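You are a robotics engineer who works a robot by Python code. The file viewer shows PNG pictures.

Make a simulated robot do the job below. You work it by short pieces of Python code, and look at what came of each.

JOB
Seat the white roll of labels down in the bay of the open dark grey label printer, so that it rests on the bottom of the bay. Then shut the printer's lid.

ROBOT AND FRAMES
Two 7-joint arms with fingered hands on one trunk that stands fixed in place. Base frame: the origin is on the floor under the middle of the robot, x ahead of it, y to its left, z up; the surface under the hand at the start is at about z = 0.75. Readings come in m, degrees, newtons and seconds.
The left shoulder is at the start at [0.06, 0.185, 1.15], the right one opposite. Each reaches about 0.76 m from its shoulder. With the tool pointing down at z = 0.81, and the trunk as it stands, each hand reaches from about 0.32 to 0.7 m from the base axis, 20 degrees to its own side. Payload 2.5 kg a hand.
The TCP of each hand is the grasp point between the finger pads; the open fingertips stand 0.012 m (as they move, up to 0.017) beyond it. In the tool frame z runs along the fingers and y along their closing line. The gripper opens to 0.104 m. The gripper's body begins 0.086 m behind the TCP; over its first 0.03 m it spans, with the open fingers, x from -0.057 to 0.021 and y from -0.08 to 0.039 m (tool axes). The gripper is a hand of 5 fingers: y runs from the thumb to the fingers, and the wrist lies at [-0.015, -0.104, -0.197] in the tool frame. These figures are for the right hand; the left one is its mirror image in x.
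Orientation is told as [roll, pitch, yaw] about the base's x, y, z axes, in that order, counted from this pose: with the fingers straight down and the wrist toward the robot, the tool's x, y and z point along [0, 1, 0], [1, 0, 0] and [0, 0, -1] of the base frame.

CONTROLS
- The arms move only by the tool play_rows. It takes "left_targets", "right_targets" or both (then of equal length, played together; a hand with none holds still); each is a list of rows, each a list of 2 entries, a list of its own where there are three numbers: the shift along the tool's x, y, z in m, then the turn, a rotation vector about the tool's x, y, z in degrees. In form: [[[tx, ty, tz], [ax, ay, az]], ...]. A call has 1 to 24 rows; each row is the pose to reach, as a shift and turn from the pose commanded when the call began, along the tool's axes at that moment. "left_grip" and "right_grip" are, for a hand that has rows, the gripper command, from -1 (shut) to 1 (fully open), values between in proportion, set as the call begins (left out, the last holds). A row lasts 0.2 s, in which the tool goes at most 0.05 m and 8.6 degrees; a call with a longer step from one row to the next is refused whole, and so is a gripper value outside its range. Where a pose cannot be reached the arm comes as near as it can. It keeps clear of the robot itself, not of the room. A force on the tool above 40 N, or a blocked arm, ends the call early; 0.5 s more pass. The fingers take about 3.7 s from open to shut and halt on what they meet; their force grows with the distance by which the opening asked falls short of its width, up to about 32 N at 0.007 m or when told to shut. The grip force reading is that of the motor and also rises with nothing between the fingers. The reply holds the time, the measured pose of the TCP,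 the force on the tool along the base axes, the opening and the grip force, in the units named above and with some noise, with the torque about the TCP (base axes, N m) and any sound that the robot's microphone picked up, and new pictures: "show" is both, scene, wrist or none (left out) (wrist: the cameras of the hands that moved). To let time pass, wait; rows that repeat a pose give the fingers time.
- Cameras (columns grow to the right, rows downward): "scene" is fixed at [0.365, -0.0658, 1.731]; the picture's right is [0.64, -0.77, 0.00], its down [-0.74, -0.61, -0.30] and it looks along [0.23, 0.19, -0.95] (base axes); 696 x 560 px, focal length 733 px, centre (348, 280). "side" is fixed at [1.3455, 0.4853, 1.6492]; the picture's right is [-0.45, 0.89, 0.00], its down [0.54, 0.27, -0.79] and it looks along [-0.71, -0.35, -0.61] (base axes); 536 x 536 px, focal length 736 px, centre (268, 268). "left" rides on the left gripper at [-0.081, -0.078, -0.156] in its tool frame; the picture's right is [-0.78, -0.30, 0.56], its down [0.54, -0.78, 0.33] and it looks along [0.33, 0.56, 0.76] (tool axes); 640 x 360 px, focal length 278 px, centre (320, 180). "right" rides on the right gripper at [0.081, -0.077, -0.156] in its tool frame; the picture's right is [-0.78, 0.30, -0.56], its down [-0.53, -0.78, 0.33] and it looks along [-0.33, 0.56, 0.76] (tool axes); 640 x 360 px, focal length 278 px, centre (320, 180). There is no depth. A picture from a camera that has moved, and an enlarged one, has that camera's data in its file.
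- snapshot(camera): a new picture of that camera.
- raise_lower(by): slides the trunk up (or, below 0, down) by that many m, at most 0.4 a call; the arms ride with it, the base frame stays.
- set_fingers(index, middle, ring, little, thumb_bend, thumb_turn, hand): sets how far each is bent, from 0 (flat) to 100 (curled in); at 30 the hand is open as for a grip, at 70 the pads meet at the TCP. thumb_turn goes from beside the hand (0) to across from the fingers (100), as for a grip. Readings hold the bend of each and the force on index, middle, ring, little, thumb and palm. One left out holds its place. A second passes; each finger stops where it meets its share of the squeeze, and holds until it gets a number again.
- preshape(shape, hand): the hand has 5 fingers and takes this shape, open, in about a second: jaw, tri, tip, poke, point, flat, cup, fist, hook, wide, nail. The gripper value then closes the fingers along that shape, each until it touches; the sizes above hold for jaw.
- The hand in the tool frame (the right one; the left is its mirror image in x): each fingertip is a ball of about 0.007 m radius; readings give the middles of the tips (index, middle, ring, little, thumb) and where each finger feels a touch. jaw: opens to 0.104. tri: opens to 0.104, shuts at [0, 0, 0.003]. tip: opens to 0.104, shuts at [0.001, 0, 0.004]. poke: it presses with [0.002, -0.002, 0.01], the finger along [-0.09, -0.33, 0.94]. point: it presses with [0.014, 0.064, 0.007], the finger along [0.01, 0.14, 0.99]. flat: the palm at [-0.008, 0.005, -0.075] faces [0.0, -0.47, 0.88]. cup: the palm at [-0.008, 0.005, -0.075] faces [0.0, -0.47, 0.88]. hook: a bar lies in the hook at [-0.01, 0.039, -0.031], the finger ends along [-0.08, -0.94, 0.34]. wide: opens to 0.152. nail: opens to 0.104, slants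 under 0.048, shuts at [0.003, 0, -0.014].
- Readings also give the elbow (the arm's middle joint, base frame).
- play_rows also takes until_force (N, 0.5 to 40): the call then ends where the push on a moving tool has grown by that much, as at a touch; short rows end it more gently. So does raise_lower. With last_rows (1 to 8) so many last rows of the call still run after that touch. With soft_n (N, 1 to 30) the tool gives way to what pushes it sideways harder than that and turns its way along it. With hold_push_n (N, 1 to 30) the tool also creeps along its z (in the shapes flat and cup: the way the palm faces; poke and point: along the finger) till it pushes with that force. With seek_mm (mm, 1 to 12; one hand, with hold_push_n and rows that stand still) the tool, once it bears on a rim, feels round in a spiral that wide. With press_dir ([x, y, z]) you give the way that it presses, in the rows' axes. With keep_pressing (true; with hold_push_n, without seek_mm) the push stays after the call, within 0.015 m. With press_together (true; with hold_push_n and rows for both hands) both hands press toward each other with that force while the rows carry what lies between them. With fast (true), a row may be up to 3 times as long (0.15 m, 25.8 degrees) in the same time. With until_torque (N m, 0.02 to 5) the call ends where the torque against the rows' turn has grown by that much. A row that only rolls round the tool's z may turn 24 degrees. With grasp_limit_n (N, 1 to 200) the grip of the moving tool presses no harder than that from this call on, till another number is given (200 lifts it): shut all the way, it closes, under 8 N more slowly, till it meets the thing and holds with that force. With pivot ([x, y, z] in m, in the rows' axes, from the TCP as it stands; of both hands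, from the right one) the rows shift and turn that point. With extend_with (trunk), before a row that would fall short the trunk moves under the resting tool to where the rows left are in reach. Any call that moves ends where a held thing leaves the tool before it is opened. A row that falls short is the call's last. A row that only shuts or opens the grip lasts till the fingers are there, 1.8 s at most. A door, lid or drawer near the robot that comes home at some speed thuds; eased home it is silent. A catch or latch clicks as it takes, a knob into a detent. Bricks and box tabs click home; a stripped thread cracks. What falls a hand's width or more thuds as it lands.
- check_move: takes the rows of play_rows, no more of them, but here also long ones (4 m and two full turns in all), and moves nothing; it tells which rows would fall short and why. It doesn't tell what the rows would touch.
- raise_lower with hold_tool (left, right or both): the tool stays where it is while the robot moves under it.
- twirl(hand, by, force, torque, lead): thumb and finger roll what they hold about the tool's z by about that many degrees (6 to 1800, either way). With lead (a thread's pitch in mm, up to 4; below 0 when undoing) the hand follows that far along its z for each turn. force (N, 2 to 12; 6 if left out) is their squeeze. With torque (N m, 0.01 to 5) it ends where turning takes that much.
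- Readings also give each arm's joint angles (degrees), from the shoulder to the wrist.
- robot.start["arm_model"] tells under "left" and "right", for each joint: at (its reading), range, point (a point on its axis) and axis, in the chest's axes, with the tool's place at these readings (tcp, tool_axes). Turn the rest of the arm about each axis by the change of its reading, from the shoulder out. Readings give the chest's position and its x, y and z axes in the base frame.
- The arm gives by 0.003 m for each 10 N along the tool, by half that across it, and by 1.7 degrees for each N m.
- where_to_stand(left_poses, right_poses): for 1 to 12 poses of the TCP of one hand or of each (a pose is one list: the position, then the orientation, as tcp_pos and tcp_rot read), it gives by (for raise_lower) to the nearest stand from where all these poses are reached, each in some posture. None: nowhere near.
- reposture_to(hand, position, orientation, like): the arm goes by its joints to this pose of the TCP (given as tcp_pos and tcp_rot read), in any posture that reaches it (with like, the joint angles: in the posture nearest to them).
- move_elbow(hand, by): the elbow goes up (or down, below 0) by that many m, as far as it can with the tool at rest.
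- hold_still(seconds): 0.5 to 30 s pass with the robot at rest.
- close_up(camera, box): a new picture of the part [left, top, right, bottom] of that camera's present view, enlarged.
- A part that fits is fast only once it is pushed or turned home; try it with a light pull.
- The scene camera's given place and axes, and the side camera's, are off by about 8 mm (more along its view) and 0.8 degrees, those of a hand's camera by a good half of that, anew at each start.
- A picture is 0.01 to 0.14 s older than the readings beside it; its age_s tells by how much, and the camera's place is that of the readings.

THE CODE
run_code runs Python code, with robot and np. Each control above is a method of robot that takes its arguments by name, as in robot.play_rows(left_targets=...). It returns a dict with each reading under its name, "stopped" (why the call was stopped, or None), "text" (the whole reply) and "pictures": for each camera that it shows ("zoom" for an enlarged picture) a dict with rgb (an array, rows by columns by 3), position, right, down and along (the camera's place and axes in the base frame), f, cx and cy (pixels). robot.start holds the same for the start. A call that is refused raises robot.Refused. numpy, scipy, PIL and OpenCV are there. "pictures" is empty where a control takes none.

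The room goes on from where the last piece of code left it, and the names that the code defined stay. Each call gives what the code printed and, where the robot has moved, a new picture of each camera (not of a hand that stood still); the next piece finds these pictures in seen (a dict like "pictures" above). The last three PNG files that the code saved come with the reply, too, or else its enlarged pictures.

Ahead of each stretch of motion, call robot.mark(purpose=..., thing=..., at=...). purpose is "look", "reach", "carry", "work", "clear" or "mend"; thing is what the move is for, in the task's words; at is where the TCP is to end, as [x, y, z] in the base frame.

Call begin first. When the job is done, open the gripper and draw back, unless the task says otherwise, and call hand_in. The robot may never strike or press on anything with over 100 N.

Request:
begin()

```text
The code runs in /workdir/runs/start0.
time_s: 0.0
left_tcp_pos: [0.4788, 0.2322, 1.1085]
left_tcp_rot: [0.0, 0.1, -0.1]
left_ft_force: [1.2, 0.1, -0.1]
left_torque: [-0.02, -0.01, 0.02]
left_gripper_width: 0.1038
left_gripper_force: 0.1
left_shape: jaw
left_bend: [30.0, 30.0, 30.0, 30.0, 30.0, 97.0]
left_finger forces: [0.0, 0.1, 0.0, 0.0, 0.0, 0.1]
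left_fingertips: [[-0.0057, 0.0582, 0.0032], [0.011, 0.0584, 0.0036], [0.0279, 0.0594, -0.0003], [0.0432, 0.0569, -0.019], [0.0002, -0.0595, 0.0021]]
left_joint angles: [71.0, 42.3, -25.5, 104.7, 54.8, -114.3, 31.6]
left_elbow: [0.2596, 0.3611, 1.0991]
right_tcp_pos: [0.4875, -0.2132, 1.1415]
right_tcp_rot: [0.0, 0.0, 0.1]
right_ft_force: [0.4, -0.5, 0.7]
right_torque: [0.0, -0.01, 0.05]
right_gripper_width: 0.1037
right_gripper_force: 0.0
right_shape: jaw
right_bend: [30.0, 30.0, 30.0, 30.0, 30.0, 97.0]
right_finger forces: [0.0, 0.0, 0.1, 0.0, 0.1, 0.0]
right_fingertips: [[0.0059, 0.0579, 0.0028], [-0.0122, 0.059, 0.0041], [-0.0284, 0.0592, -0.0007], [-0.0432, 0.0574, -0.0192], [-0.0002, -0.0591, 0.0018]]
right_joint angles: [92.7, 48.5, -51.8, 98.6, -110.6, 103.5, -139.9]
right_elbow: [0.2487, -0.3769, 1.1732]
trunk travel left (down, up): [-0.545, 0.395]
chest position: [0.0004, -0.0001, 1.1489]
chest axes: [[1.0, -0.0004, 0.0], [0.0004, 1.0, 0.0], [0.0, 0.0, 1.0]]
at 0 s; pictures: scene, right, left, side
```

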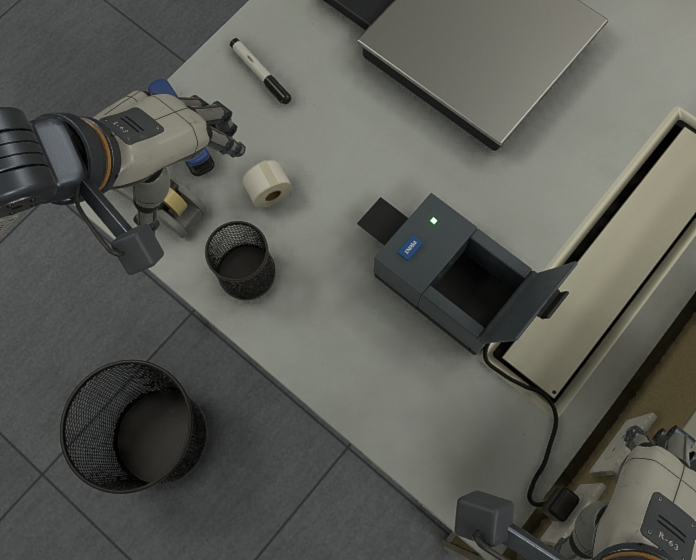

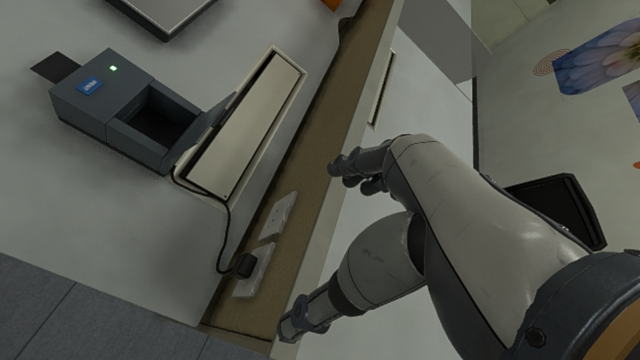

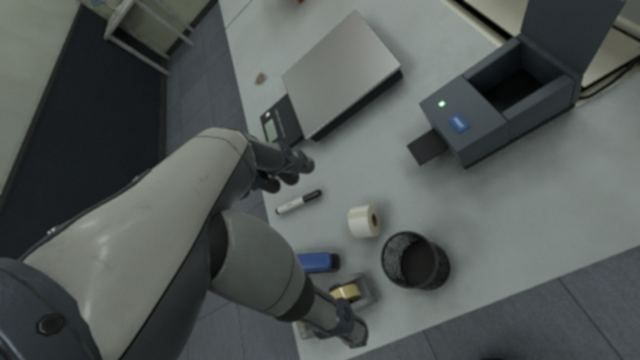

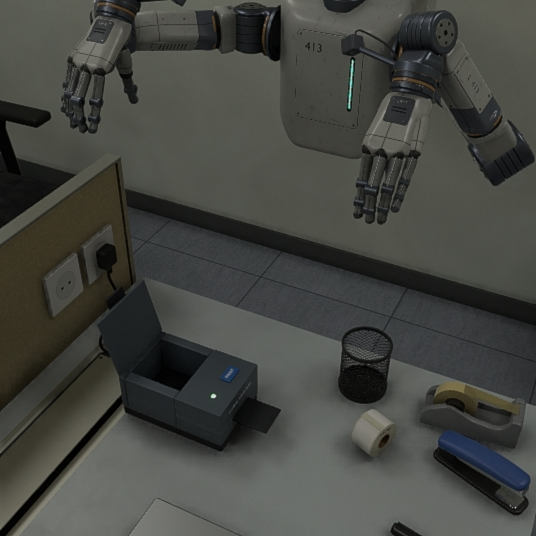

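```python
from PIL import Image
import json
print({k:v for k,v in robot.start.items() if k not in('pictures','text')})
P0=robot.start['pictures']
for k,p in P0.items():
    print(k,{a:(b if a!='rgb' else b.shape) for a,b in p.items()})
Z={}
def cu(cam,box,name):
    r=robot.close_up(camera=cam,box=box)
    p=r['pictures']['zoom']; Z[name]=p
    Image.fromarray(p['rgb']).save(name+'.png')
    print(name,{a:(b if a!='rgb' else b.shape) for a,b in p.items()})
    return p
cu('scene',[350,170,590,370],'s_pr')
cu('side',[85,270,295,460],'d_pr')
cu('scene',[220,140,320,230],'s_roll')
```

```text
{'stopped': None, 'time_s': 0.0, 'left_tcp_pos': [0.4788, 0.2322, 1.1085], 'left_tcp_rot': [0.0, 0.1, -0.1], 'left_ft_force': [1.2, 0.1, -0.1], 'left_torque': [-0.02, -0.01, 0.02], 'left_gripper_width': 0.1038, 'left_gripper_force': 0.1, 'left_shape': 'jaw', 'left_bend': [30.0, 30.0, 30.0, 30.0, 30.0, 97.0], 'left_finger forces': [0.0, 0.1, 0.0, 0.0, 0.0, 0.1], 'left_fingertips': [[-0.0057, 0.0582, 0.0032], [0.011, 0.0584, 0.0036], [0.0279, 0.0594, -0.0003], [0.0432, 0.0569, -0.019], [0.0002, -0.0595, 0.0021]], 'left_joint angles': [71.0, 42.3, -25.5, 104.7, 54.8, -114.3, 31.6], 'left_elbow': [0.2596, 0.3611, 1.0991], 'right_tcp_pos': [0.4875, -0.2132, 1.1415], 'right_tcp_rot': [0.0, 0.0, 0.1], 'right_ft_force': [0.4, -0.5, 0.7], 'right_torque': [0.0, -0.01, 0.05], 'right_gripper_width': 0.1037, 'right_gripper_force': 0.0, 'right_shape': 'jaw', 'right_bend': [30.0, 30.0, 30.0, 30.0, 30.0, 97.0], 'right_finger forces': [0.0, 0.0, 0.1, 0.0, 0.1, 0.0], 'right_fingertips': [[0.0059, 0.0579, 0.0028], [-0.0122, 0.059, 0.0041], [-0.0284, 0.0592, -0.0007], [-0.0432, 0.0574, -0.0192], [-0.0002, -0.0591, 0.0018]], 'right_joint angles': [92.7, 48.5, -51.8, 98.6, -110.6, 103.5, -139.9], 'right_elbow':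 [0.2487, -0.3769, 1.1732], 'trunk travel left (down, up)': [-0.545, 0.395], 'chest position': [0.0004, -0.0001, 1.1489], 'chest axes': [[1.0, -0.0004, 0.0], [0.0004, 1.0, 0.0], [0.0, 0.0, 1.0]], 'arm_model': {'left': {'at': [71.0, 42.32, -25.48, 104.65, 54.78, -114.26, 31.63], 'range': [[-66.0, 170.0], [-23.0, 147.0], [-147.0, 147.0], [2.0, 144.0], [-164.0, 164.0], [-115.0, 115.0], [-172.0, 172.0]], 'point': [[0.06, 0.1262, 0.0], [0.06, 0.185, 0.0], [0.1166, 0.2395, -0.0195], [0.2601, 0.3604, -0.0498], [0.3075, 0.3321, 0.0155], [0.3734, 0.2476, 0.1562], [0.4065, 0.2475, 0.1122]], 'axis': [[0.0, -1.0, 0.0], [0.3256, 0.0, 0.9455], [-0.6991, -0.6733, 0.2408], [0.4346, -0.6675, -0.6046], [-0.3725, 0.478, -0.7955], [-0.4192, -0.8514, -0.3153], [-0.6017, 0.0005, 0.7987]], 'slides': [False, False, False, False, False, False, False], 'tcp': [0.4778, 0.2325, -0.0411], 'tool_axes': [[0.0004, 1.0, -0.0003], [1.0, -0.0004, -0.0001], [-0.0001, -0.0003, -1.0]]}, 'right': {'at': [92.7, 48.52, -51.8, 98.59, -110.58, 103.48, -139.86], 'range': [[-66.0, 170.0], [-23.0, 147.0], [-147.0, 147.0], [2.0, 144.0], [-164.0, 164.0], [-115.0, 115.0], [-172.0, 172.0]], 'point': [[0.06, -0.1262, 0.0], [0.06, -0.185, 0.0], [0.1136, -0.2457, 0.0025], [0.2498, -0.3769, 0.0213], [0.3023, -0.338, 0.0766], [0.3826, -0.2272, 0.1886], [0.4157, -0.2272, 0.1447]], 'axis': [[0.0, -1.0, 0.0], [0.0472, 0.0, -0.9989], [0.6616, -0.7492, 0.0312], [-0.4999, -0.4096, 0.7631], [0.4539, 0.6265, 0.6336], [-0.5148, 0.7648, -0.3874], [0.6015, 0.0002, -0.7989]], 'slides': [False, False, False, False, False, False, False], 'tcp': [0.4869, -0.2122, -0.0087], 'tool_axes': [[0.0002, 1.0, 0.0004], [1.0, -0.0002, -0.0004], [-0.0004, 0.0004, -1.0]]}}}
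scene {'position': array([ 0.365 , -0.0658,  1.731 ]), 'right': array([ 0.6364, -0.7714,  0.    ]), 'down': array([-0.7365, -0.6076, -0.2974]), 'along': array([ 0.2294,  0.1893, -0.9547]), 'f': 733.4, 'cx': 348.0, 'cy': 280.0, 'age_s': 0.104, 'rgb': (560, 696, 3)}
right {'position': array([ 0.4109, -0.1301,  1.2971]), 'right': array([ 0.2959, -0.7768,  0.556 ]), 'down': array([-0.7768, -0.5344, -0.3331]), 'along': array([ 0.5558, -0.3333, -0.7616]), 'f': 278.4, 'cx': 320.0, 'cy': 180.0, 'age_s': 0.029, 'rgb': (360, 640, 3)}
left {'position': array([0.4006, 0.151 , 1.2645]), 'right': array([-0.2975, -0.7756, -0.5566]), 'down': array([-0.7765,  0.5359, -0.3315]), 'along': array([ 0.5555,  0.3335, -0.7617]), 'f': 278.4, 'cx': 320.0, 'cy': 180.0, 'age_s': 0.042, 'rgb': (360, 640, 3)}
side {'position': array([1.3455, 0.4853, 1.6492]), 'right': array([-0.4473,  0.8944,  0.    ]), 'down': array([ 0.544 ,  0.2721, -0.7937]), 'along': array([-0.7099, -0.355 , -0.6082]), 'f': 736.3, 'cx': 268.0, 'cy': 268.0, 'age_s': 0.086, 'rgb': (536, 536, 3)}
s_pr {'position': array([ 0.365 , -0.0658,  1.731 ]), 'right': array([ 0.6364, -0.7714,  0.    ]), 'down': array([-0.7365, -0.6076, -0.2974]), 'along': array([ 0.2294,  0.1893, -0.9547]), 'f': 2053.6, 'cx': 6.4, 'cy': 308.0, 'age_s': 0.104, 'rgb': (560, 696, 3)}
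d_pr {'position': array([1.3455, 0.4853, 1.6492]), 'right': array([-0.4473,  0.8944,  0.    ]), 'down': array([ 0.544 ,  0.2721, -0.7937]), 'along': array([-0.7099, -0.355 , -0.6082]), 'f': 1879.4, 'cx': 467.1, 'cy': 20.4, 'age_s': 0.086, 'rgb': (536, 536, 3)}
s_roll {'position': array([ 0.365 , -0.0658,  1.731 ]), 'right': array([ 0.6364, -0.7714,  0.    ]), 'down': array([-0.7365, -0.6076, -0.2974]), 'along': array([ 0.2294,  0.1893, -0.9547]), 'f': 4563.6, 'cx': 833.3, 'cy': 871.1, 'age_s': 0.104, 'rgb': (560, 696, 3)}
at 0 s; pictures: s_pr.png, d_pr.png, s_roll.png
```

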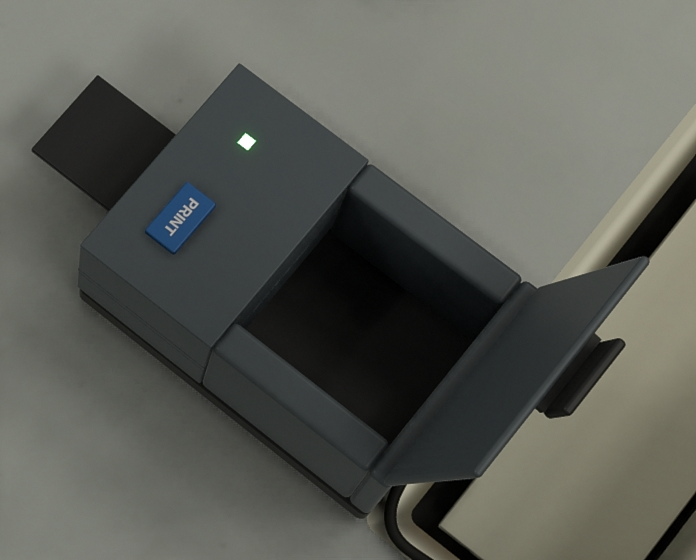

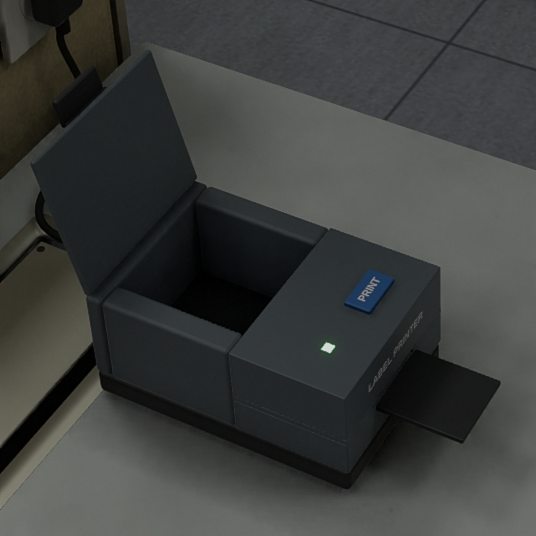

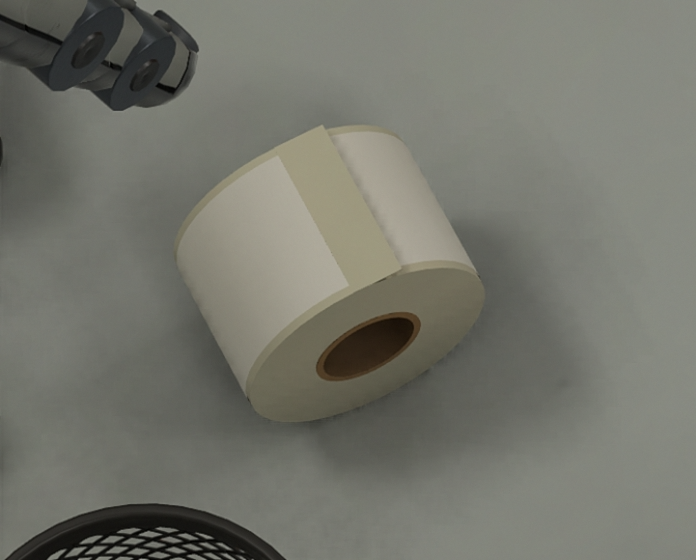

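```python
cu('side',[330,390,420,480],'d_roll')
cu('left',[400,0,640,180],'l_pr')
cu('right',[20,30,260,200],'r_pr')
```

```text
d_roll {'position': array([1.3455, 0.4853, 1.6492]), 'right': array([-0.4473,  0.8944,  0.    ]), 'down': array([ 0.544 ,  0.2721, -0.7937]), 'along': array([-0.7099, -0.355 , -0.6082]), 'f': 4385.2, 'cx': -369.2, 'cy': -726.6, 'age_s': 0.086, 'rgb': (536, 536, 3)}
l_pr {'position': array([0.4006, 0.151 , 1.2645]), 'right': array([-0.2975, -0.7756, -0.5566]), 'down': array([-0.7765,  0.5359, -0.3315]), 'along': array([ 0.5555,  0.3335, -0.7617]), 'f': 556.7, 'cx': 0.0, 'cy': 360.0, 'age_s': 0.042, 'rgb': (360, 640, 3)}
r_pr {'position': array([ 0.4109, -0.1301,  1.2971]), 'right': array([ 0.2959, -0.7768,  0.556 ]), 'down': array([-0.7768, -0.5344, -0.3331]), 'along': array([ 0.5558, -0.3333, -0.7616]), 'f': 589.5, 'cx': 677.6, 'cy': 317.6, 'age_s': 0.029, 'rgb': (360, 640, 3)}
at 0 s; pictures: d_roll.png, l_pr.png, r_pr.png
```

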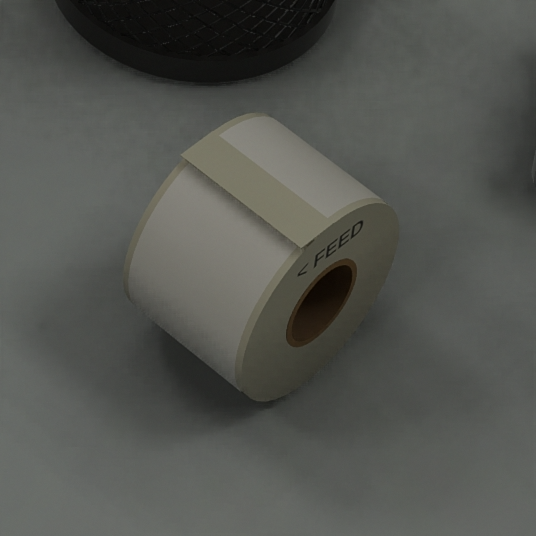

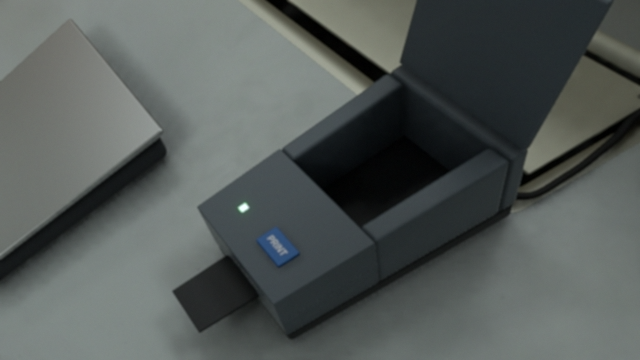

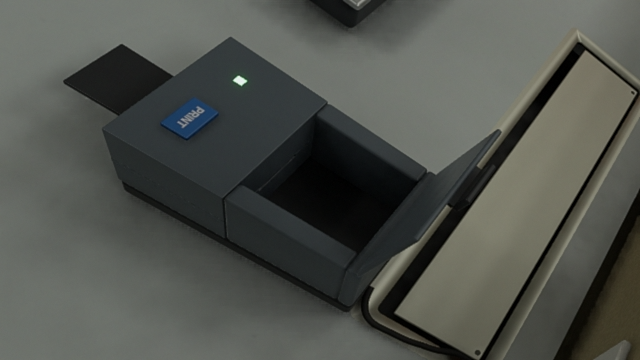

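```python
def ray(p,u,v):
    d=p['along']+p['right']*(u-p['cx'])/p['f']+p['down']*(v-p['cy'])/p['f']
    return np.array(p['position']),d/np.linalg.norm(d)
def tri(obs):
    A=np.zeros((3,3));b=np.zeros(3);rs=[]
    for p,u,v in obs:
        if isinstance(p,str): p=Z[p]
        o,d=ray(p,u,v);M=np.eye(3)-np.outer(d,d);A+=M;b+=M@o;rs.append((o,M))
    x=np.linalg.solve(A,b)
    return x,[round(float(np.linalg.norm(M@(x-o)))*1000,1) for o,M in rs]
def proj(p,X):
    if isinstance(p,str): p=Z[p]
    d=np.asarray(X)-p['position']
    z=d@p['along']
    return np.stack([p['cx']+p['f']*(d@p['right'])/z,p['cy']+p['f']*(d@p['down'])/z],-1)
def onz(p,u,v,z):
    if isinstance(p,str): p=Z[p]
    o,d=ray(p,u,v);return o+d*(z-o[2])/d[2]
np.set_printoptions(precision=4,suppress=True,linewidth=150)
OBS={
'led':[('s_pr',246.5,142),('d_pr',328,347.5),('l_pr',243,208),('r_pr',240,80.5)],
'front_far':[('s_pr',240,64),('d_pr',346,400),('l_pr',198,207),('r_pr',231,37)],
'front_near':[('s_pr',81,244),('d_pr',440,267),('l_pr',274,303),('r_pr',102,128)],
'mid_far':[('s_pr',368,162),('d_pr',229,353),('l_pr',281,149),('r_pr',327,101)],
'mid_near':[('s_pr',210,348),('d_pr',331,228),('l_pr',375,241),('r_pr',222,198)],
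'tray_far':[('s_pr',98,75),('d_pr',462,441),('l_pr',173,291),('r_pr',121,44)],
'tray_near':[('s_pr',32,150),('d_pr',500,382),('l_pr',199,331),('r_pr',63,81)],
'lid_far':[('s_pr',647,257),('d_pr',32,163),('r_pr',498,130)],
'lid_near':[('s_pr',478,475),('d_pr',151,50),('r_pr',417,240)],
'tail_a':[('s_roll',323,125),('d_roll',303,248)],
'tail_b':[('s_roll',402,268),('d_roll',180,155)],
}
for k,o in OBS.items(): print(k,*tri(o))
cu('left',[320,180,440,260],'l_roll')
cu('side',[320,300,536,536],'d_area')
cu('scene',[120,60,340,320],'s_area')
```

```text
led [0.7082 0.0771 0.8293] [8.2, 2.5, 3.6, 4.8]
front_far [0.7379 0.1046 0.8281] [8.7, 2.2, 3.5, 4.8]
front_near [0.6185 0.1048 0.8281] [9.3, 2.3, 4.6, 4.8]
mid_far [0.737  0.0267 0.8291] [7.8, 1.7, 3.4, 4.3]
mid_near [0.618  0.0271 0.8283] [8.3, 1.4, 3.8, 4.5]
tray_far [0.704  0.1629 0.7877] [10.0, 2.7, 4.7, 5.6]
tray_near [0.6528 0.163  0.7874] [9.5, 2.6, 4.7, 5.4]
lid_far [ 0.7374 -0.0971  0.9277] [5.4, 1.8, 5.5]
lid_near [ 0.6187 -0.0975  0.927 ] [5.4, 1.3, 4.9]
tail_a [0.6464 0.3159 0.8134] [2.1, 2.1]
tail_b [0.6316 0.279  0.8133] [1.6, 1.6]
l_roll {'position': array([0.4006, 0.151 , 1.2645]), 'right': array([-0.2975, -0.7756, -0.5566]), 'down': array([-0.7765,  0.5359, -0.3315]), 'along': array([ 0.5555,  0.3335, -0.7617]), 'f': 1252.7, 'cx': 50.0, 'cy': 0.0, 'age_s': 0.042, 'rgb': (360, 640, 3)}
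d_area {'position': array([1.3455, 0.4853, 1.6492]), 'right': array([-0.4473,  0.8944,  0.    ]), 'down': array([ 0.544 ,  0.2721, -0.7937]), 'along': array([-0.7099, -0.355 , -0.6082]), 'f': 1672.3, 'cx': -72.7, 'cy': -72.7, 'age_s': 0.086, 'rgb': (536, 536, 3)}
s_area {'position': array([ 0.365 , -0.0658,  1.731 ]), 'right': array([ 0.6364, -0.7714,  0.    ]), 'down': array([-0.7365, -0.6076, -0.2974]), 'along': array([ 0.2294,  0.1893, -0.9547]), 'f': 1579.7, 'cx': 602.2, 'cy': 473.8, 'age_s': 0.104, 'rgb': (560, 696, 3)}
at 0 s; pictures: l_roll.png, d_area.png, s_area.png
```

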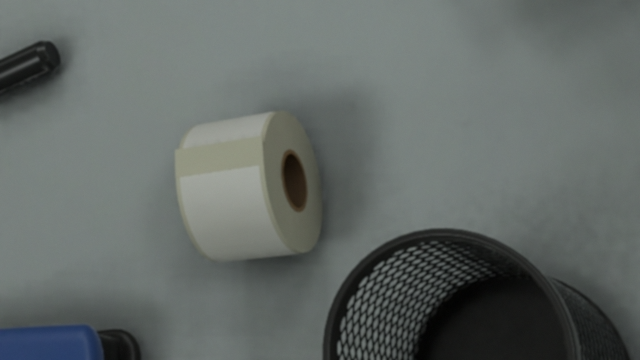

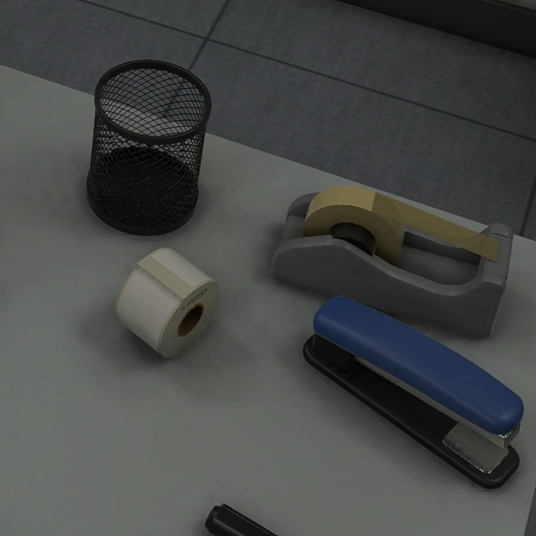

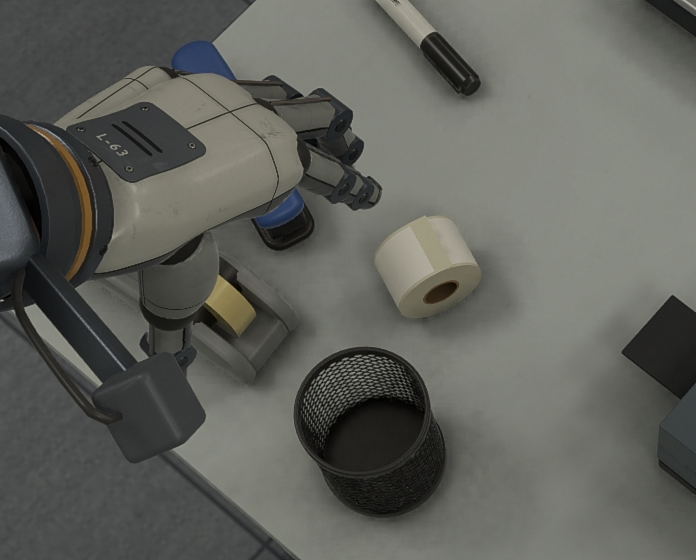

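```python
def cub(cam,box,name,g=0.5):
    r=robot.close_up(camera=cam,box=box)
    p=r['pictures']['zoom']; Z[name]=p
    a=(p['rgb']/255.)**g
    Image.fromarray((a*255).astype(np.uint8)).save(name+'.png')
    return p
cub('scene',[410,215,590,365],'s_bay')
cub('side',[90,272,220,402],'d_bay')
cub('right',[100,70,240,180],'r_bay')
```

```text
at 0 s; pictures: s_bay.png, d_bay.png, r_bay.png
```

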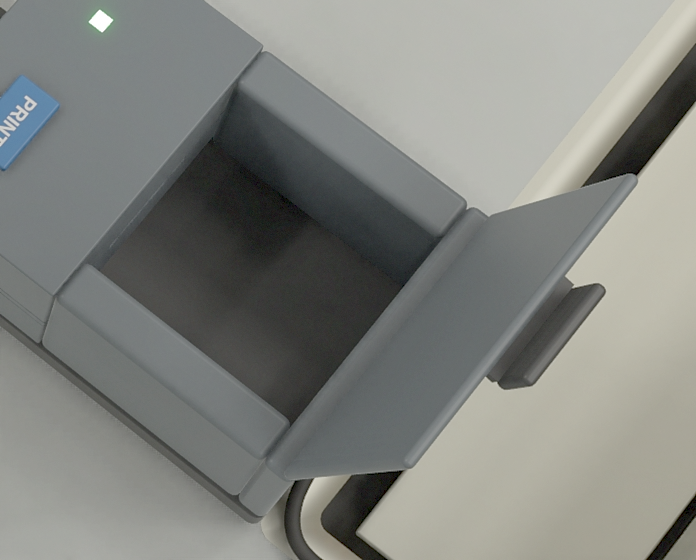

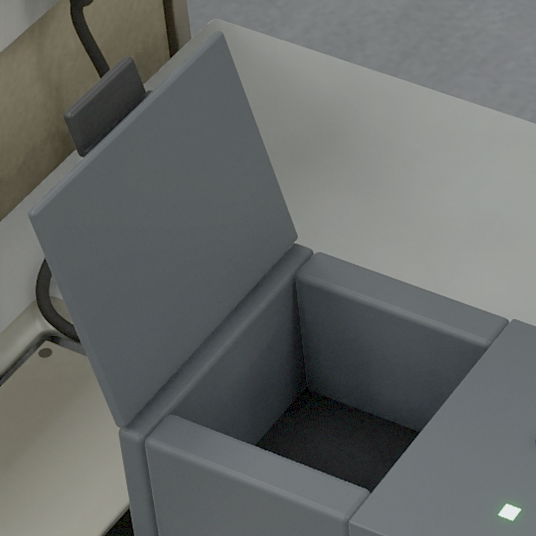

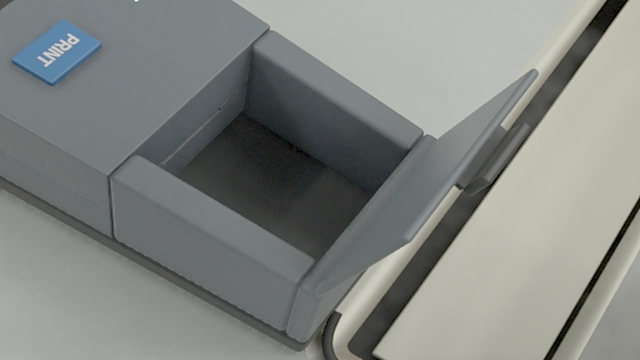

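```python
cub('side',[340,140,430,230],'d_lh',0.7)
cub('side',[55,50,145,140],'d_rh',0.7)
cub('scene',[120,90,260,240],'s_lh',0.7)
```

```text
at 0 s; pictures: d_lh.png, d_rh.png, s_lh.png
```

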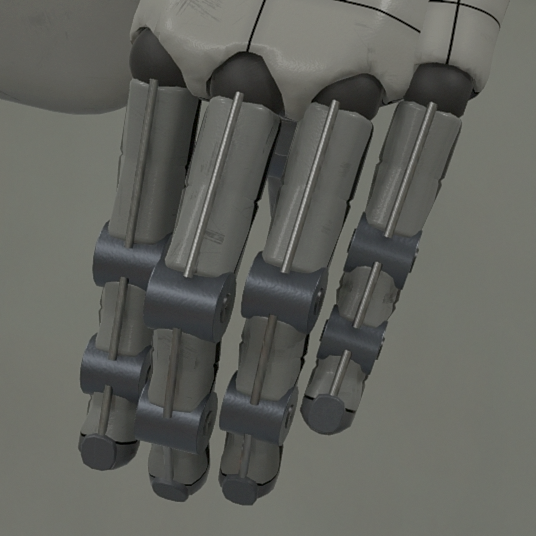

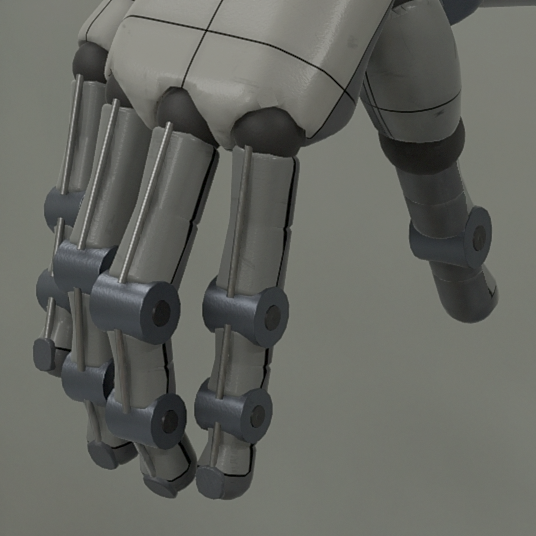

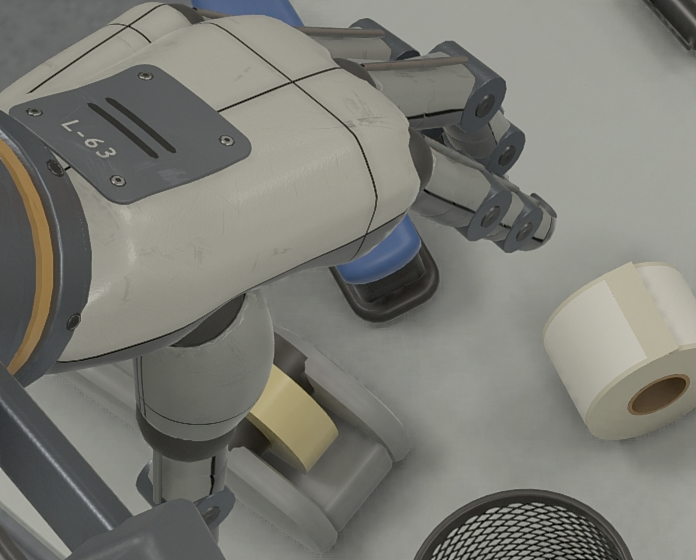

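```python
from scipy.spatial.transform import Rotation as Rot
R0=np.array([[0,1,0],[1,0,0],[0,0,-1]],float).T
def Rof(rpy): return Rot.from_euler('xyz',rpy,degrees=True).as_matrix()@R0
def rpyof(R): return Rot.from_matrix(R@R0.T).as_euler('xyz',degrees=True)
S=robot.start
def tips(S,h): return np.array(S[h+'_tcp_pos'])+np.array(S[h+'_fingertips'])@Rof(S[h+'_tcp_rot']).T
print(proj('d_lh',tips(S,'left')))
print(proj('d_rh',tips(S,'right')))
print(proj('s_lh',tips(S,'left')))
cub('scene',[590,400,696,490],'s_rh',0.7)
print(proj('s_rh',tips(S,'right')))
cub('left',[200,120,440,360],'l_h',0.7)
print(proj('l_h',tips(S,'left')))
cub('right',[200,120,440,360],'r_h',0.7)
print(proj('r_h',tips(S,'right')))
```

```text
[[143.5272 416.9102]
 [212.5524 436.9378]
 [283.9366 443.1558]
 [362.0968 383.7029]
 [337.2197 184.6915]]
[[248.641  446.0627]
 [189.6856 438.1864]
 [135.7728 408.8979]
 [ 82.661  328.716 ]
 [489.4268 265.8162]]
[[479.251  242.1792]
 [431.501  204.4714]
 [382.5735 156.2763]
 [316.1088  91.0517]
 [132.8635 563.1023]]
[[ 291.9579  269.7908]
 [ 413.7049  356.4472]
 [ 539.8899  437.1002]
 [ 701.6061  521.8911]
 [-191.6674 1066.0159]]
[[300.4846  66.1595]
 [277.5838  83.0782]
 [250.0642  95.7286]
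 [206.0104 103.3633]
 [370.6789 305.6198]]
[[341.9403  70.1539]
 [366.1648  87.6609]
 [393.5335 100.1404]
 [437.1868 106.5292]
 [273.4422 311.285 ]]
at 0 s; pictures: s_rh.png, l_h.png, r_h.png
```

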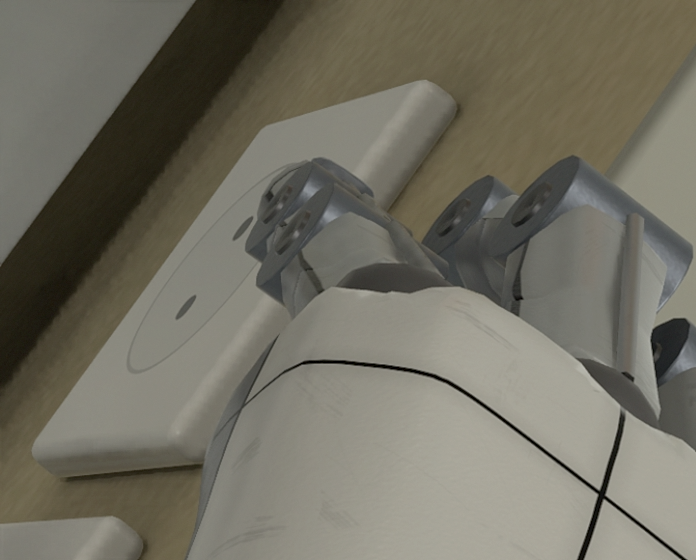

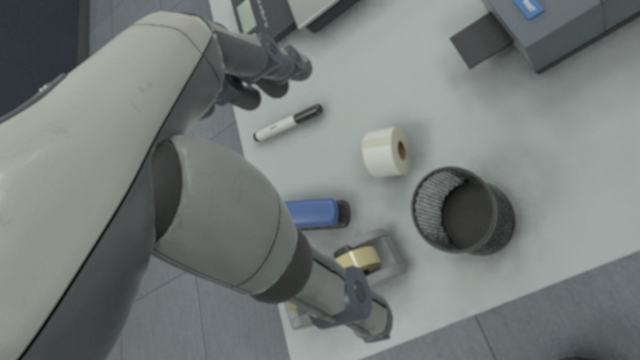

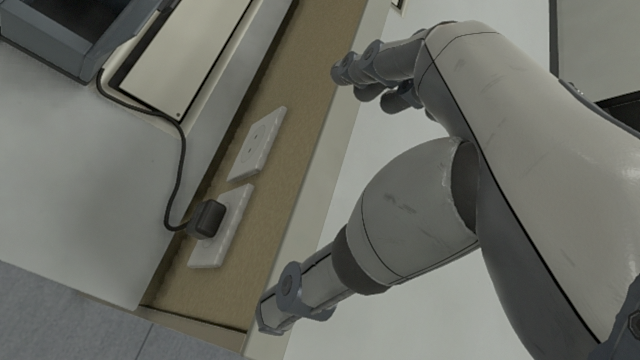

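```python
from scipy.optimize import least_squares
camof=lambda n:{'s':0,'d':1,'l':2,'r':3}[n[0]]
tl,tr=tips(S,'left'),tips(S,'right')
KN=[('d_lh',110,440,tl[0]),('d_lh',179,470,tl[1]),('d_lh',250,475,tl[2]),('d_lh',329,405,tl[3]),
('d_rh',226,470,tr[0]),('d_rh',167,468,tr[1]),('d_rh',113,441,tr[2]),('d_rh',60,350,tr[3]),('d_rh',468,294,tr[4]),
('s_lh',528,222,tl[0]),('s_rh',312,213,tr[0]),
('l_h',300,67,tl[0]),('l_h',276,85,tl[1]),('l_h',248,98,tl[2]),('l_h',372,316,tl[4]),
('r_h',342,73,tr[0]),('r_h',366,89,tr[1]),('r_h',393,102,tr[2]),('r_h',277,313,tr[4])]
for k in P0: Z[{'scene':'s0','side':'d0','left':'l0','right':'r0'}[k]]=P0[k]
OBS['tail_a']=[('s_roll',323,125),('d_roll',303,248),('l_roll',175,150)]
OBS['tail_b']=[('s_roll',402,268),('d_roll',180,155),('l_roll',262,137)]
OBS['scale_c']=[('s0',501,142),('l_pr',162,131),('r0',169,31)]
OBS['scale_d']=[('s0',359,41),('d0',158,498.5),('l0',307,139)]
OBS['floor_ff']=[('s_bay',212,139),('r_bay',243,111)]
OBS['bay_ff']=[('s_bay',239,86),('r_bay',253,47),('d_bay',369,492)]
OBS['bay_nf']=[('s_bay',89,263),('r_bay',137,154),('d_bay',487,346)]
OBS['bay_nb']=[('s_bay',291,424),('r_bay',315,260),('d_bay',297,278)]
OBS['tab_far']=[('s_bay',601,284),('r_bay',527,124),('d_bay',66,114)]
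OBS['tab_near']=[('s_bay',528,383),('r_bay',490,180),('d_bay',130,56)]
names=list(OBS)
def adj(n,c):
    p=dict(Z[n]);k=c[camof(n)];R=Rot.from_rotvec(k[3:]).as_matrix()
    p['position']=p['position']+k[:3]
    for a in('right','down','along'):p[a]=R@p[a]
    return p
def res(x):
    c=x[:24].reshape(4,6);X=x[24:].reshape(-1,3);r=[]
    for i,n in enumerate(['s0','d0','l0','r0']):
        s=1 if i<2 else .55;p=Z[n]
        r+= [c[i,:3]@p['right']/(.005*s),c[i,:3]@p['down']/(.005*s),c[i,:3]@p['along']/(.009*s)]+list(c[i,3:]/np.radians(.5*s))
    for n,u,v,Xk in KN:
        p=adj(n,c);dist=(Xk-p['position'])@p['along']
        r+=list((proj(p,Xk)-[u,v])/p['f']*dist/.0015)
    for j,k in enumerate(names):
        for n,u,v in OBS[k]:
            p=adj(n,c);dist=(X[j]-p['position'])@p['along']
            r+=list((proj(p,X[j])-[u,v])/np.hypot(1.0,.0005*p['f']/dist))
    return np.array(r)
x0=np.r_[np.zeros(24),np.concatenate([tri(OBS[k])[0] for k in names])]
sol=least_squares(res,x0,loss='soft_l1',x_scale=.01)
C=sol.x[:24].reshape(4,6);print(C[:,:3],np.degrees(C[:,3:]),sol.cost)
cov=np.linalg.inv(sol.jac.T@sol.jac);sd=np.sqrt(np.diag(cov))[24:].reshape(-1,3)
PT=dict(zip(names,sol.x[24:].reshape(-1,3)))
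for k,s in zip(names,sd): print(k,PT[k],s,tri([(adj(n,C),u,v) for n,u,v in OBS[k]])[1])
```

```text
[[-0.0035 -0.0024  0.0106]
 [-0.0006  0.0065  0.0018]
 [ 0.0023  0.0005 -0.003 ]
 [-0.0017  0.0026  0.0043]] [[ 0.1285  0.7283  0.4425]
 [-0.0952  0.3175 -0.0137]
 [ 0.0562 -0.1339 -0.0805]
 [ 0.2576 -0.0191 -0.125 ]] 189.38646647757744
led [0.7011 0.0801 0.8353] [0.0013 0.001  0.0016] [0.1, 0.3, 0.7, 0.5]
front_far [0.7308 0.1074 0.834 ] [0.0013 0.001  0.0016] [0.4, 1.1, 0.3, 0.5]
front_near [0.612  0.1077 0.8347] [0.0012 0.0009 0.0016] [0.3, 0.0, 0.2, 0.3]
mid_far [0.7299 0.0301 0.8348] [0.0013 0.001  0.0016] [0.1, 0.2, 0.4, 0.4]
mid_near [0.6115 0.0305 0.8345] [0.0012 0.0009 0.0016] [0.7, 0.3, 0.9, 0.3]
tray_far [0.697  0.1656 0.794 ] [0.0014 0.001  0.0018] [0.6, 0.0, 0.4, 0.6]
tray_near [0.6459 0.1656 0.7939] [0.0013 0.001  0.0018] [0.4, 0.1, 0.8, 0.4]
lid_far [ 0.7299 -0.0943  0.9325] [0.0011 0.001  0.0013] [0.6, 0.6, 1.1]
lid_near [ 0.6113 -0.095   0.9321] [0.001  0.0009 0.0013] [0.4, 1.2, 0.8]
tail_a [0.6323 0.3206 0.8101] [0.0014 0.0011 0.0018] [0.3, 0.4, 0.2]
tail_b [0.6173 0.2834 0.81  ] [0.0014 0.001  0.0018] [0.2, 0.3, 0.4]
scale_c [0.869  0.0857 0.7994] [0.0034 0.0016 0.004 ] [0.8, 1.6, 1.0]
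scale_d [0.8207 0.3065 0.8766] [0.0031 0.0026 0.0043] [60.5, 141.8, 84.0]
floor_ff [0.715  0.0296 0.7701] [0.0024 0.0014 0.0045] [0.1, 0.1]
bay_ff [0.7138 0.0283 0.8336] [0.0012 0.001  0.0015] [0.3, 0.3, 0.1]
bay_nf [0.6286 0.0285 0.8337] [0.0011 0.0009 0.0015] [0.1, 0.2, 0.1]
bay_nb [ 0.6282 -0.0588  0.8328] [0.0012 0.001  0.0016] [0.6, 0.5, 0.1]
tab_far [ 0.6897 -0.1065  0.9444] [0.001  0.0009 0.0012] [0.5, 0.4, 0.6]
tab_near [ 0.6509 -0.1071  0.944 ] [0.001  0.0009 0.0012] [0.4, 1.0, 0.6]
at 0 s; pictures: none, as the robot has not moved
```

```python
del OBS['scale_d']
OBS['base_fn']=[('s_pr',81,298),('l_pr',291,338),('r_pr',124,190)]
names=list(OBS)
x0=np.r_[np.zeros(24),np.concatenate([tri(OBS[k])[0] for k in names])]
sol=least_squares(res,x0,loss='soft_l1',x_scale=.01)
C=sol.x[:24].reshape(4,6);print(C[:,:3],np.degrees(C[:,3:]),sol.cost)
PT=dict(zip(names,sol.x[24:].reshape(-1,3)))
for k in names: print(k,PT[k],tri([(adj(n,C),u,v) for n,u,v in OBS[k]])[1])
A=lambda n:adj(n,C)
# roll: hole centre on -y face
hb,e=tri([(A('s_roll'),368.5,346),(A('l_roll'),294.5,180.5)]);print('hole b',hb,e)
ax=PT['tail_a']-PT['tail_b'];print(np.linalg.norm(ax),np.degrees(np.arctan2(ax[1],ax[0])))
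ha=onz(A('d_roll'),321.5,303,hb[2]);print('hole a',ha,np.linalg.norm(ha-hb),np.degrees(np.arctan2(*(ha-hb)[[1,0]])))
import cv2
def overlay(n,curves,g=1):
    p=A(n) if isinstance(n,str) else n
    im=np.ascontiguousarray(((p['rgb']/255.)**g*255).astype(np.uint8))
    for c in curves:
        q=proj(p,np.array(c));cv2.polylines(im,[np.round(q*16).astype(np.int32)],False,(255,0,0),1,cv2.LINE_AA,4)
    return im
def circ(c,a,r):
    a=a/np.linalg.norm(a);u=np.cross(a,[0,0,1.]) if abs(a[2])<.9 else np.array([1.,0,0]);u/=np.linalg.norm(u);w=np.cross(a,u)
    t=np.linspace(0,2*np.pi,80)[:,None];return c+r*(np.cos(t)*u+np.sin(t)*w)
cs=[circ(ha,ha-hb,.028),circ(hb,ha-hb,.028),circ(ha,ha-hb,.012),circ(hb,ha-hb,.012)]
Image.fromarray(overlay('s_roll',cs)).save('o1.png');Image.fromarray(overlay('d_roll',cs)).save('o2.png')
cup,e=tri([(A('s_area'),363,412),(A('d_area'),153,101)]);print('cup top',cup,e)
Image.fromarray(overlay('d_area',[circ(cup,np.array([0,0,1.]),.04),circ(np.r_[cup[:2],.753],np.array([0,0,1.]),.04)])).save('o3.png')
print('stapler nose',tri([(A('s_area'),290,222),(A('d_area'),322,312)]))
print('disp',onz(A('d_area'),272,275,.753),onz(A('d_area'),490,335,.753), 'stap',onz(A('d_area'),304,352,.753),'marker',onz(A('s_area'),470,88,.76))
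print('floor nb',onz(A('d_bay'),306,390,.765),onz(A('d_bay'),306,390,.77))
print('base ff',onz(A('d_pr'),347,490,.753),onz(A('d_pr'),347,490,.75))
```

```text
[[-0.0045 -0.0026  0.0108]
 [ 0.0013  0.0047  0.0025]
 [ 0.0026  0.0006 -0.0028]
 [-0.0018  0.0026  0.0042]] [[ 0.1182  0.6591  0.4986]
 [-0.0318  0.3352 -0.1199]
 [ 0.0192 -0.0732 -0.0255]
 [ 0.2452 -0.0554 -0.1048]] 20.632268140955702
led [0.7013 0.0802 0.8351] [0.1, 0.4, 0.6, 0.4]
front_far [0.731  0.1075 0.8337] [0.4, 0.9, 0.3, 0.5]
front_near [0.6121 0.1078 0.8344] [0.4, 0.1, 0.2, 0.3]
mid_far [0.7302 0.0302 0.8347] [0.1, 0.2, 0.5, 0.5]
mid_near [0.6116 0.0305 0.8343] [0.7, 0.3, 0.9, 0.2]
tray_far [0.6972 0.1657 0.7937] [0.7, 0.1, 0.4, 0.5]
tray_near [0.6461 0.1657 0.7935] [0.4, 0.1, 0.6, 0.3]
lid_far [ 0.7302 -0.0943  0.9325] [0.6, 0.7, 1.1]
lid_near [ 0.6114 -0.0951  0.9321] [0.5, 1.2, 0.8]
tail_a [0.6323 0.3208 0.8095] [0.2, 0.3, 0.2]
tail_b [0.6174 0.2836 0.8095] [0.2, 0.3, 0.4]
scale_c [0.8697 0.086  0.7986] [0.9, 1.9, 1.2]
floor_ff [0.7155 0.0298 0.7696] [0.1, 0.1]
bay_ff [0.7141 0.0283 0.8335] [0.3, 0.3, 0.1]
bay_nf [0.6288 0.0286 0.8335] [0.1, 0.2, 0.1]
bay_nb [ 0.6284 -0.0588  0.8327] [0.6, 0.5, 0.2]
tab_far [ 0.6899 -0.1065  0.9444] [0.5, 0.4, 0.6]
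tab_near [ 0.6511 -0.1072  0.944 ] [0.4, 1.0, 0.6]
base_fn [0.6122 0.1057 0.7552] [0.6, 1.3, 0.8]
hole b [0.6062 0.2878 0.7803] [0.1, 0.1]
0.04007968518043352 68.15101306710405
hole a [0.622  0.3254 0.7803] 0.040834080560634034 67.20341645672275
cup top [0.5013 0.2486 0.8437] [0.1, 0.1]
stapler nose (array([0.5785, 0.4002, 0.7813]), [1.2, 1.2])
disp [0.5361 0.3579 0.753 ] [0.5213 0.505  0.753 ] stap [0.5912 0.3969 0.753 ] marker [0.7401 0.3831 0.76  ]
floor nb [ 0.6244 -0.0637  0.765 ] [ 0.6284 -0.0605  0.77  ]
base ff [0.7304 0.1056 0.753 ] [0.7283 0.1043 0.75  ]
at 0 s; pictures: o1.png, o2.png, o3.png
```

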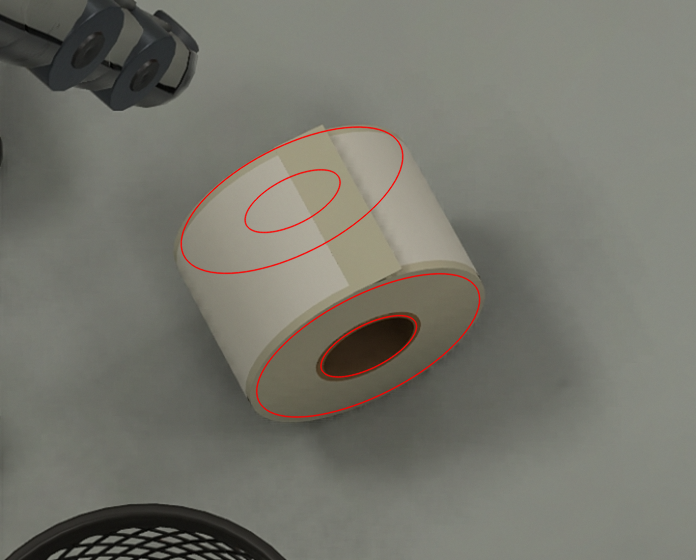

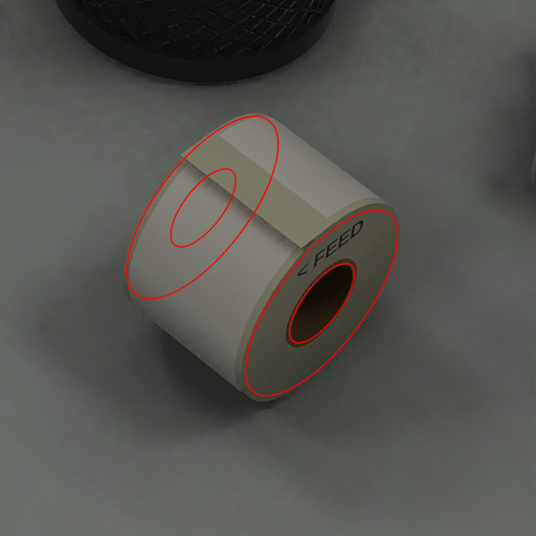

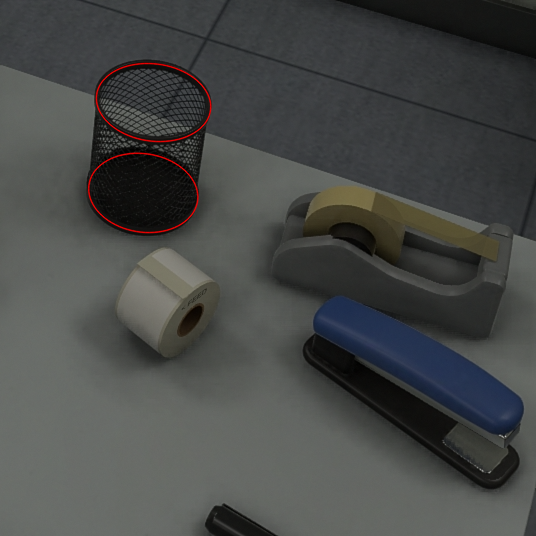

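```python
cub('side',[0,130,200,330],'d_part',0.7)
cub('right',[150,180,390,360],'r_part',0.7)
cub('scene',[480,280,696,560],'s_part',0.7)
def Rz(a): return Rot.from_euler('z',a,degrees=True).as_matrix()
def Ry(a): return Rot.from_euler('y',a,degrees=True).as_matrix()
def Rx(a): return Rot.from_euler('x',a,degrees=True).as_matrix()
for pit in (0,-5,-10):
  for ro in (0,-10,-20):
    Rp=Rx(ro)@Ry(pit)@R0;Rg=Rz(67.7)@Rp
    r=robot.where_to_stand(left_poses=[[.614,.3066,.80]+list(rpyof(Rg)),[.669,-.015,.82]+list(rpyof(Rp)),[.669,-.015,.91]+list(rpyof(Rp))])
    w=np.array([.669,-.015,.82])+Rp@[.015,-.104,-.197]
    wg=np.array([.614,.3066,.80])+Rg@[.015,-.104,-.197]
    print(pit,ro,w,np.linalg.norm(w[:2]-[.06,.185]),np.linalg.norm(wg[:2]-[.06,.185]),r['text'])
```

```text
0 0 [0.565 0.    1.017] 0.5378196723809944 0.5016215645388022 by: None
0 -10 [0.565  0.034  1.0114] 0.527097520924827 0.4712741919123094 by: None
0 -20 [0.565  0.0665 1.    ] 0.5187230137281307 0.44274995367914943 by: None
-5 0 [0.5482 0.     1.0072] 0.5221012310874181 0.49453799596670633 by: None
-5 -10 [0.5482 0.0323 1.0017] 0.5115555851129882 0.4652619488478174 by: None
-5 -20 [0.5482 0.0631 0.9908] 0.5032099001496283 0.4376832453964556 by: None
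-10 0 [0.5324 0.     0.9959] 0.507306266077598 0.4882780494169285 by: None
-10 -10 [0.5324 0.0303 0.9907] 0.4970502661979312 0.4603868766420678 by: -0.1
-10 -20 [0.5324 0.0593 0.9802] 0.48881685004816167 0.43406699244672475 by: -0.1
at 0 s; pictures: scene, side, d_part.png, r_part.png, s_part.png
```

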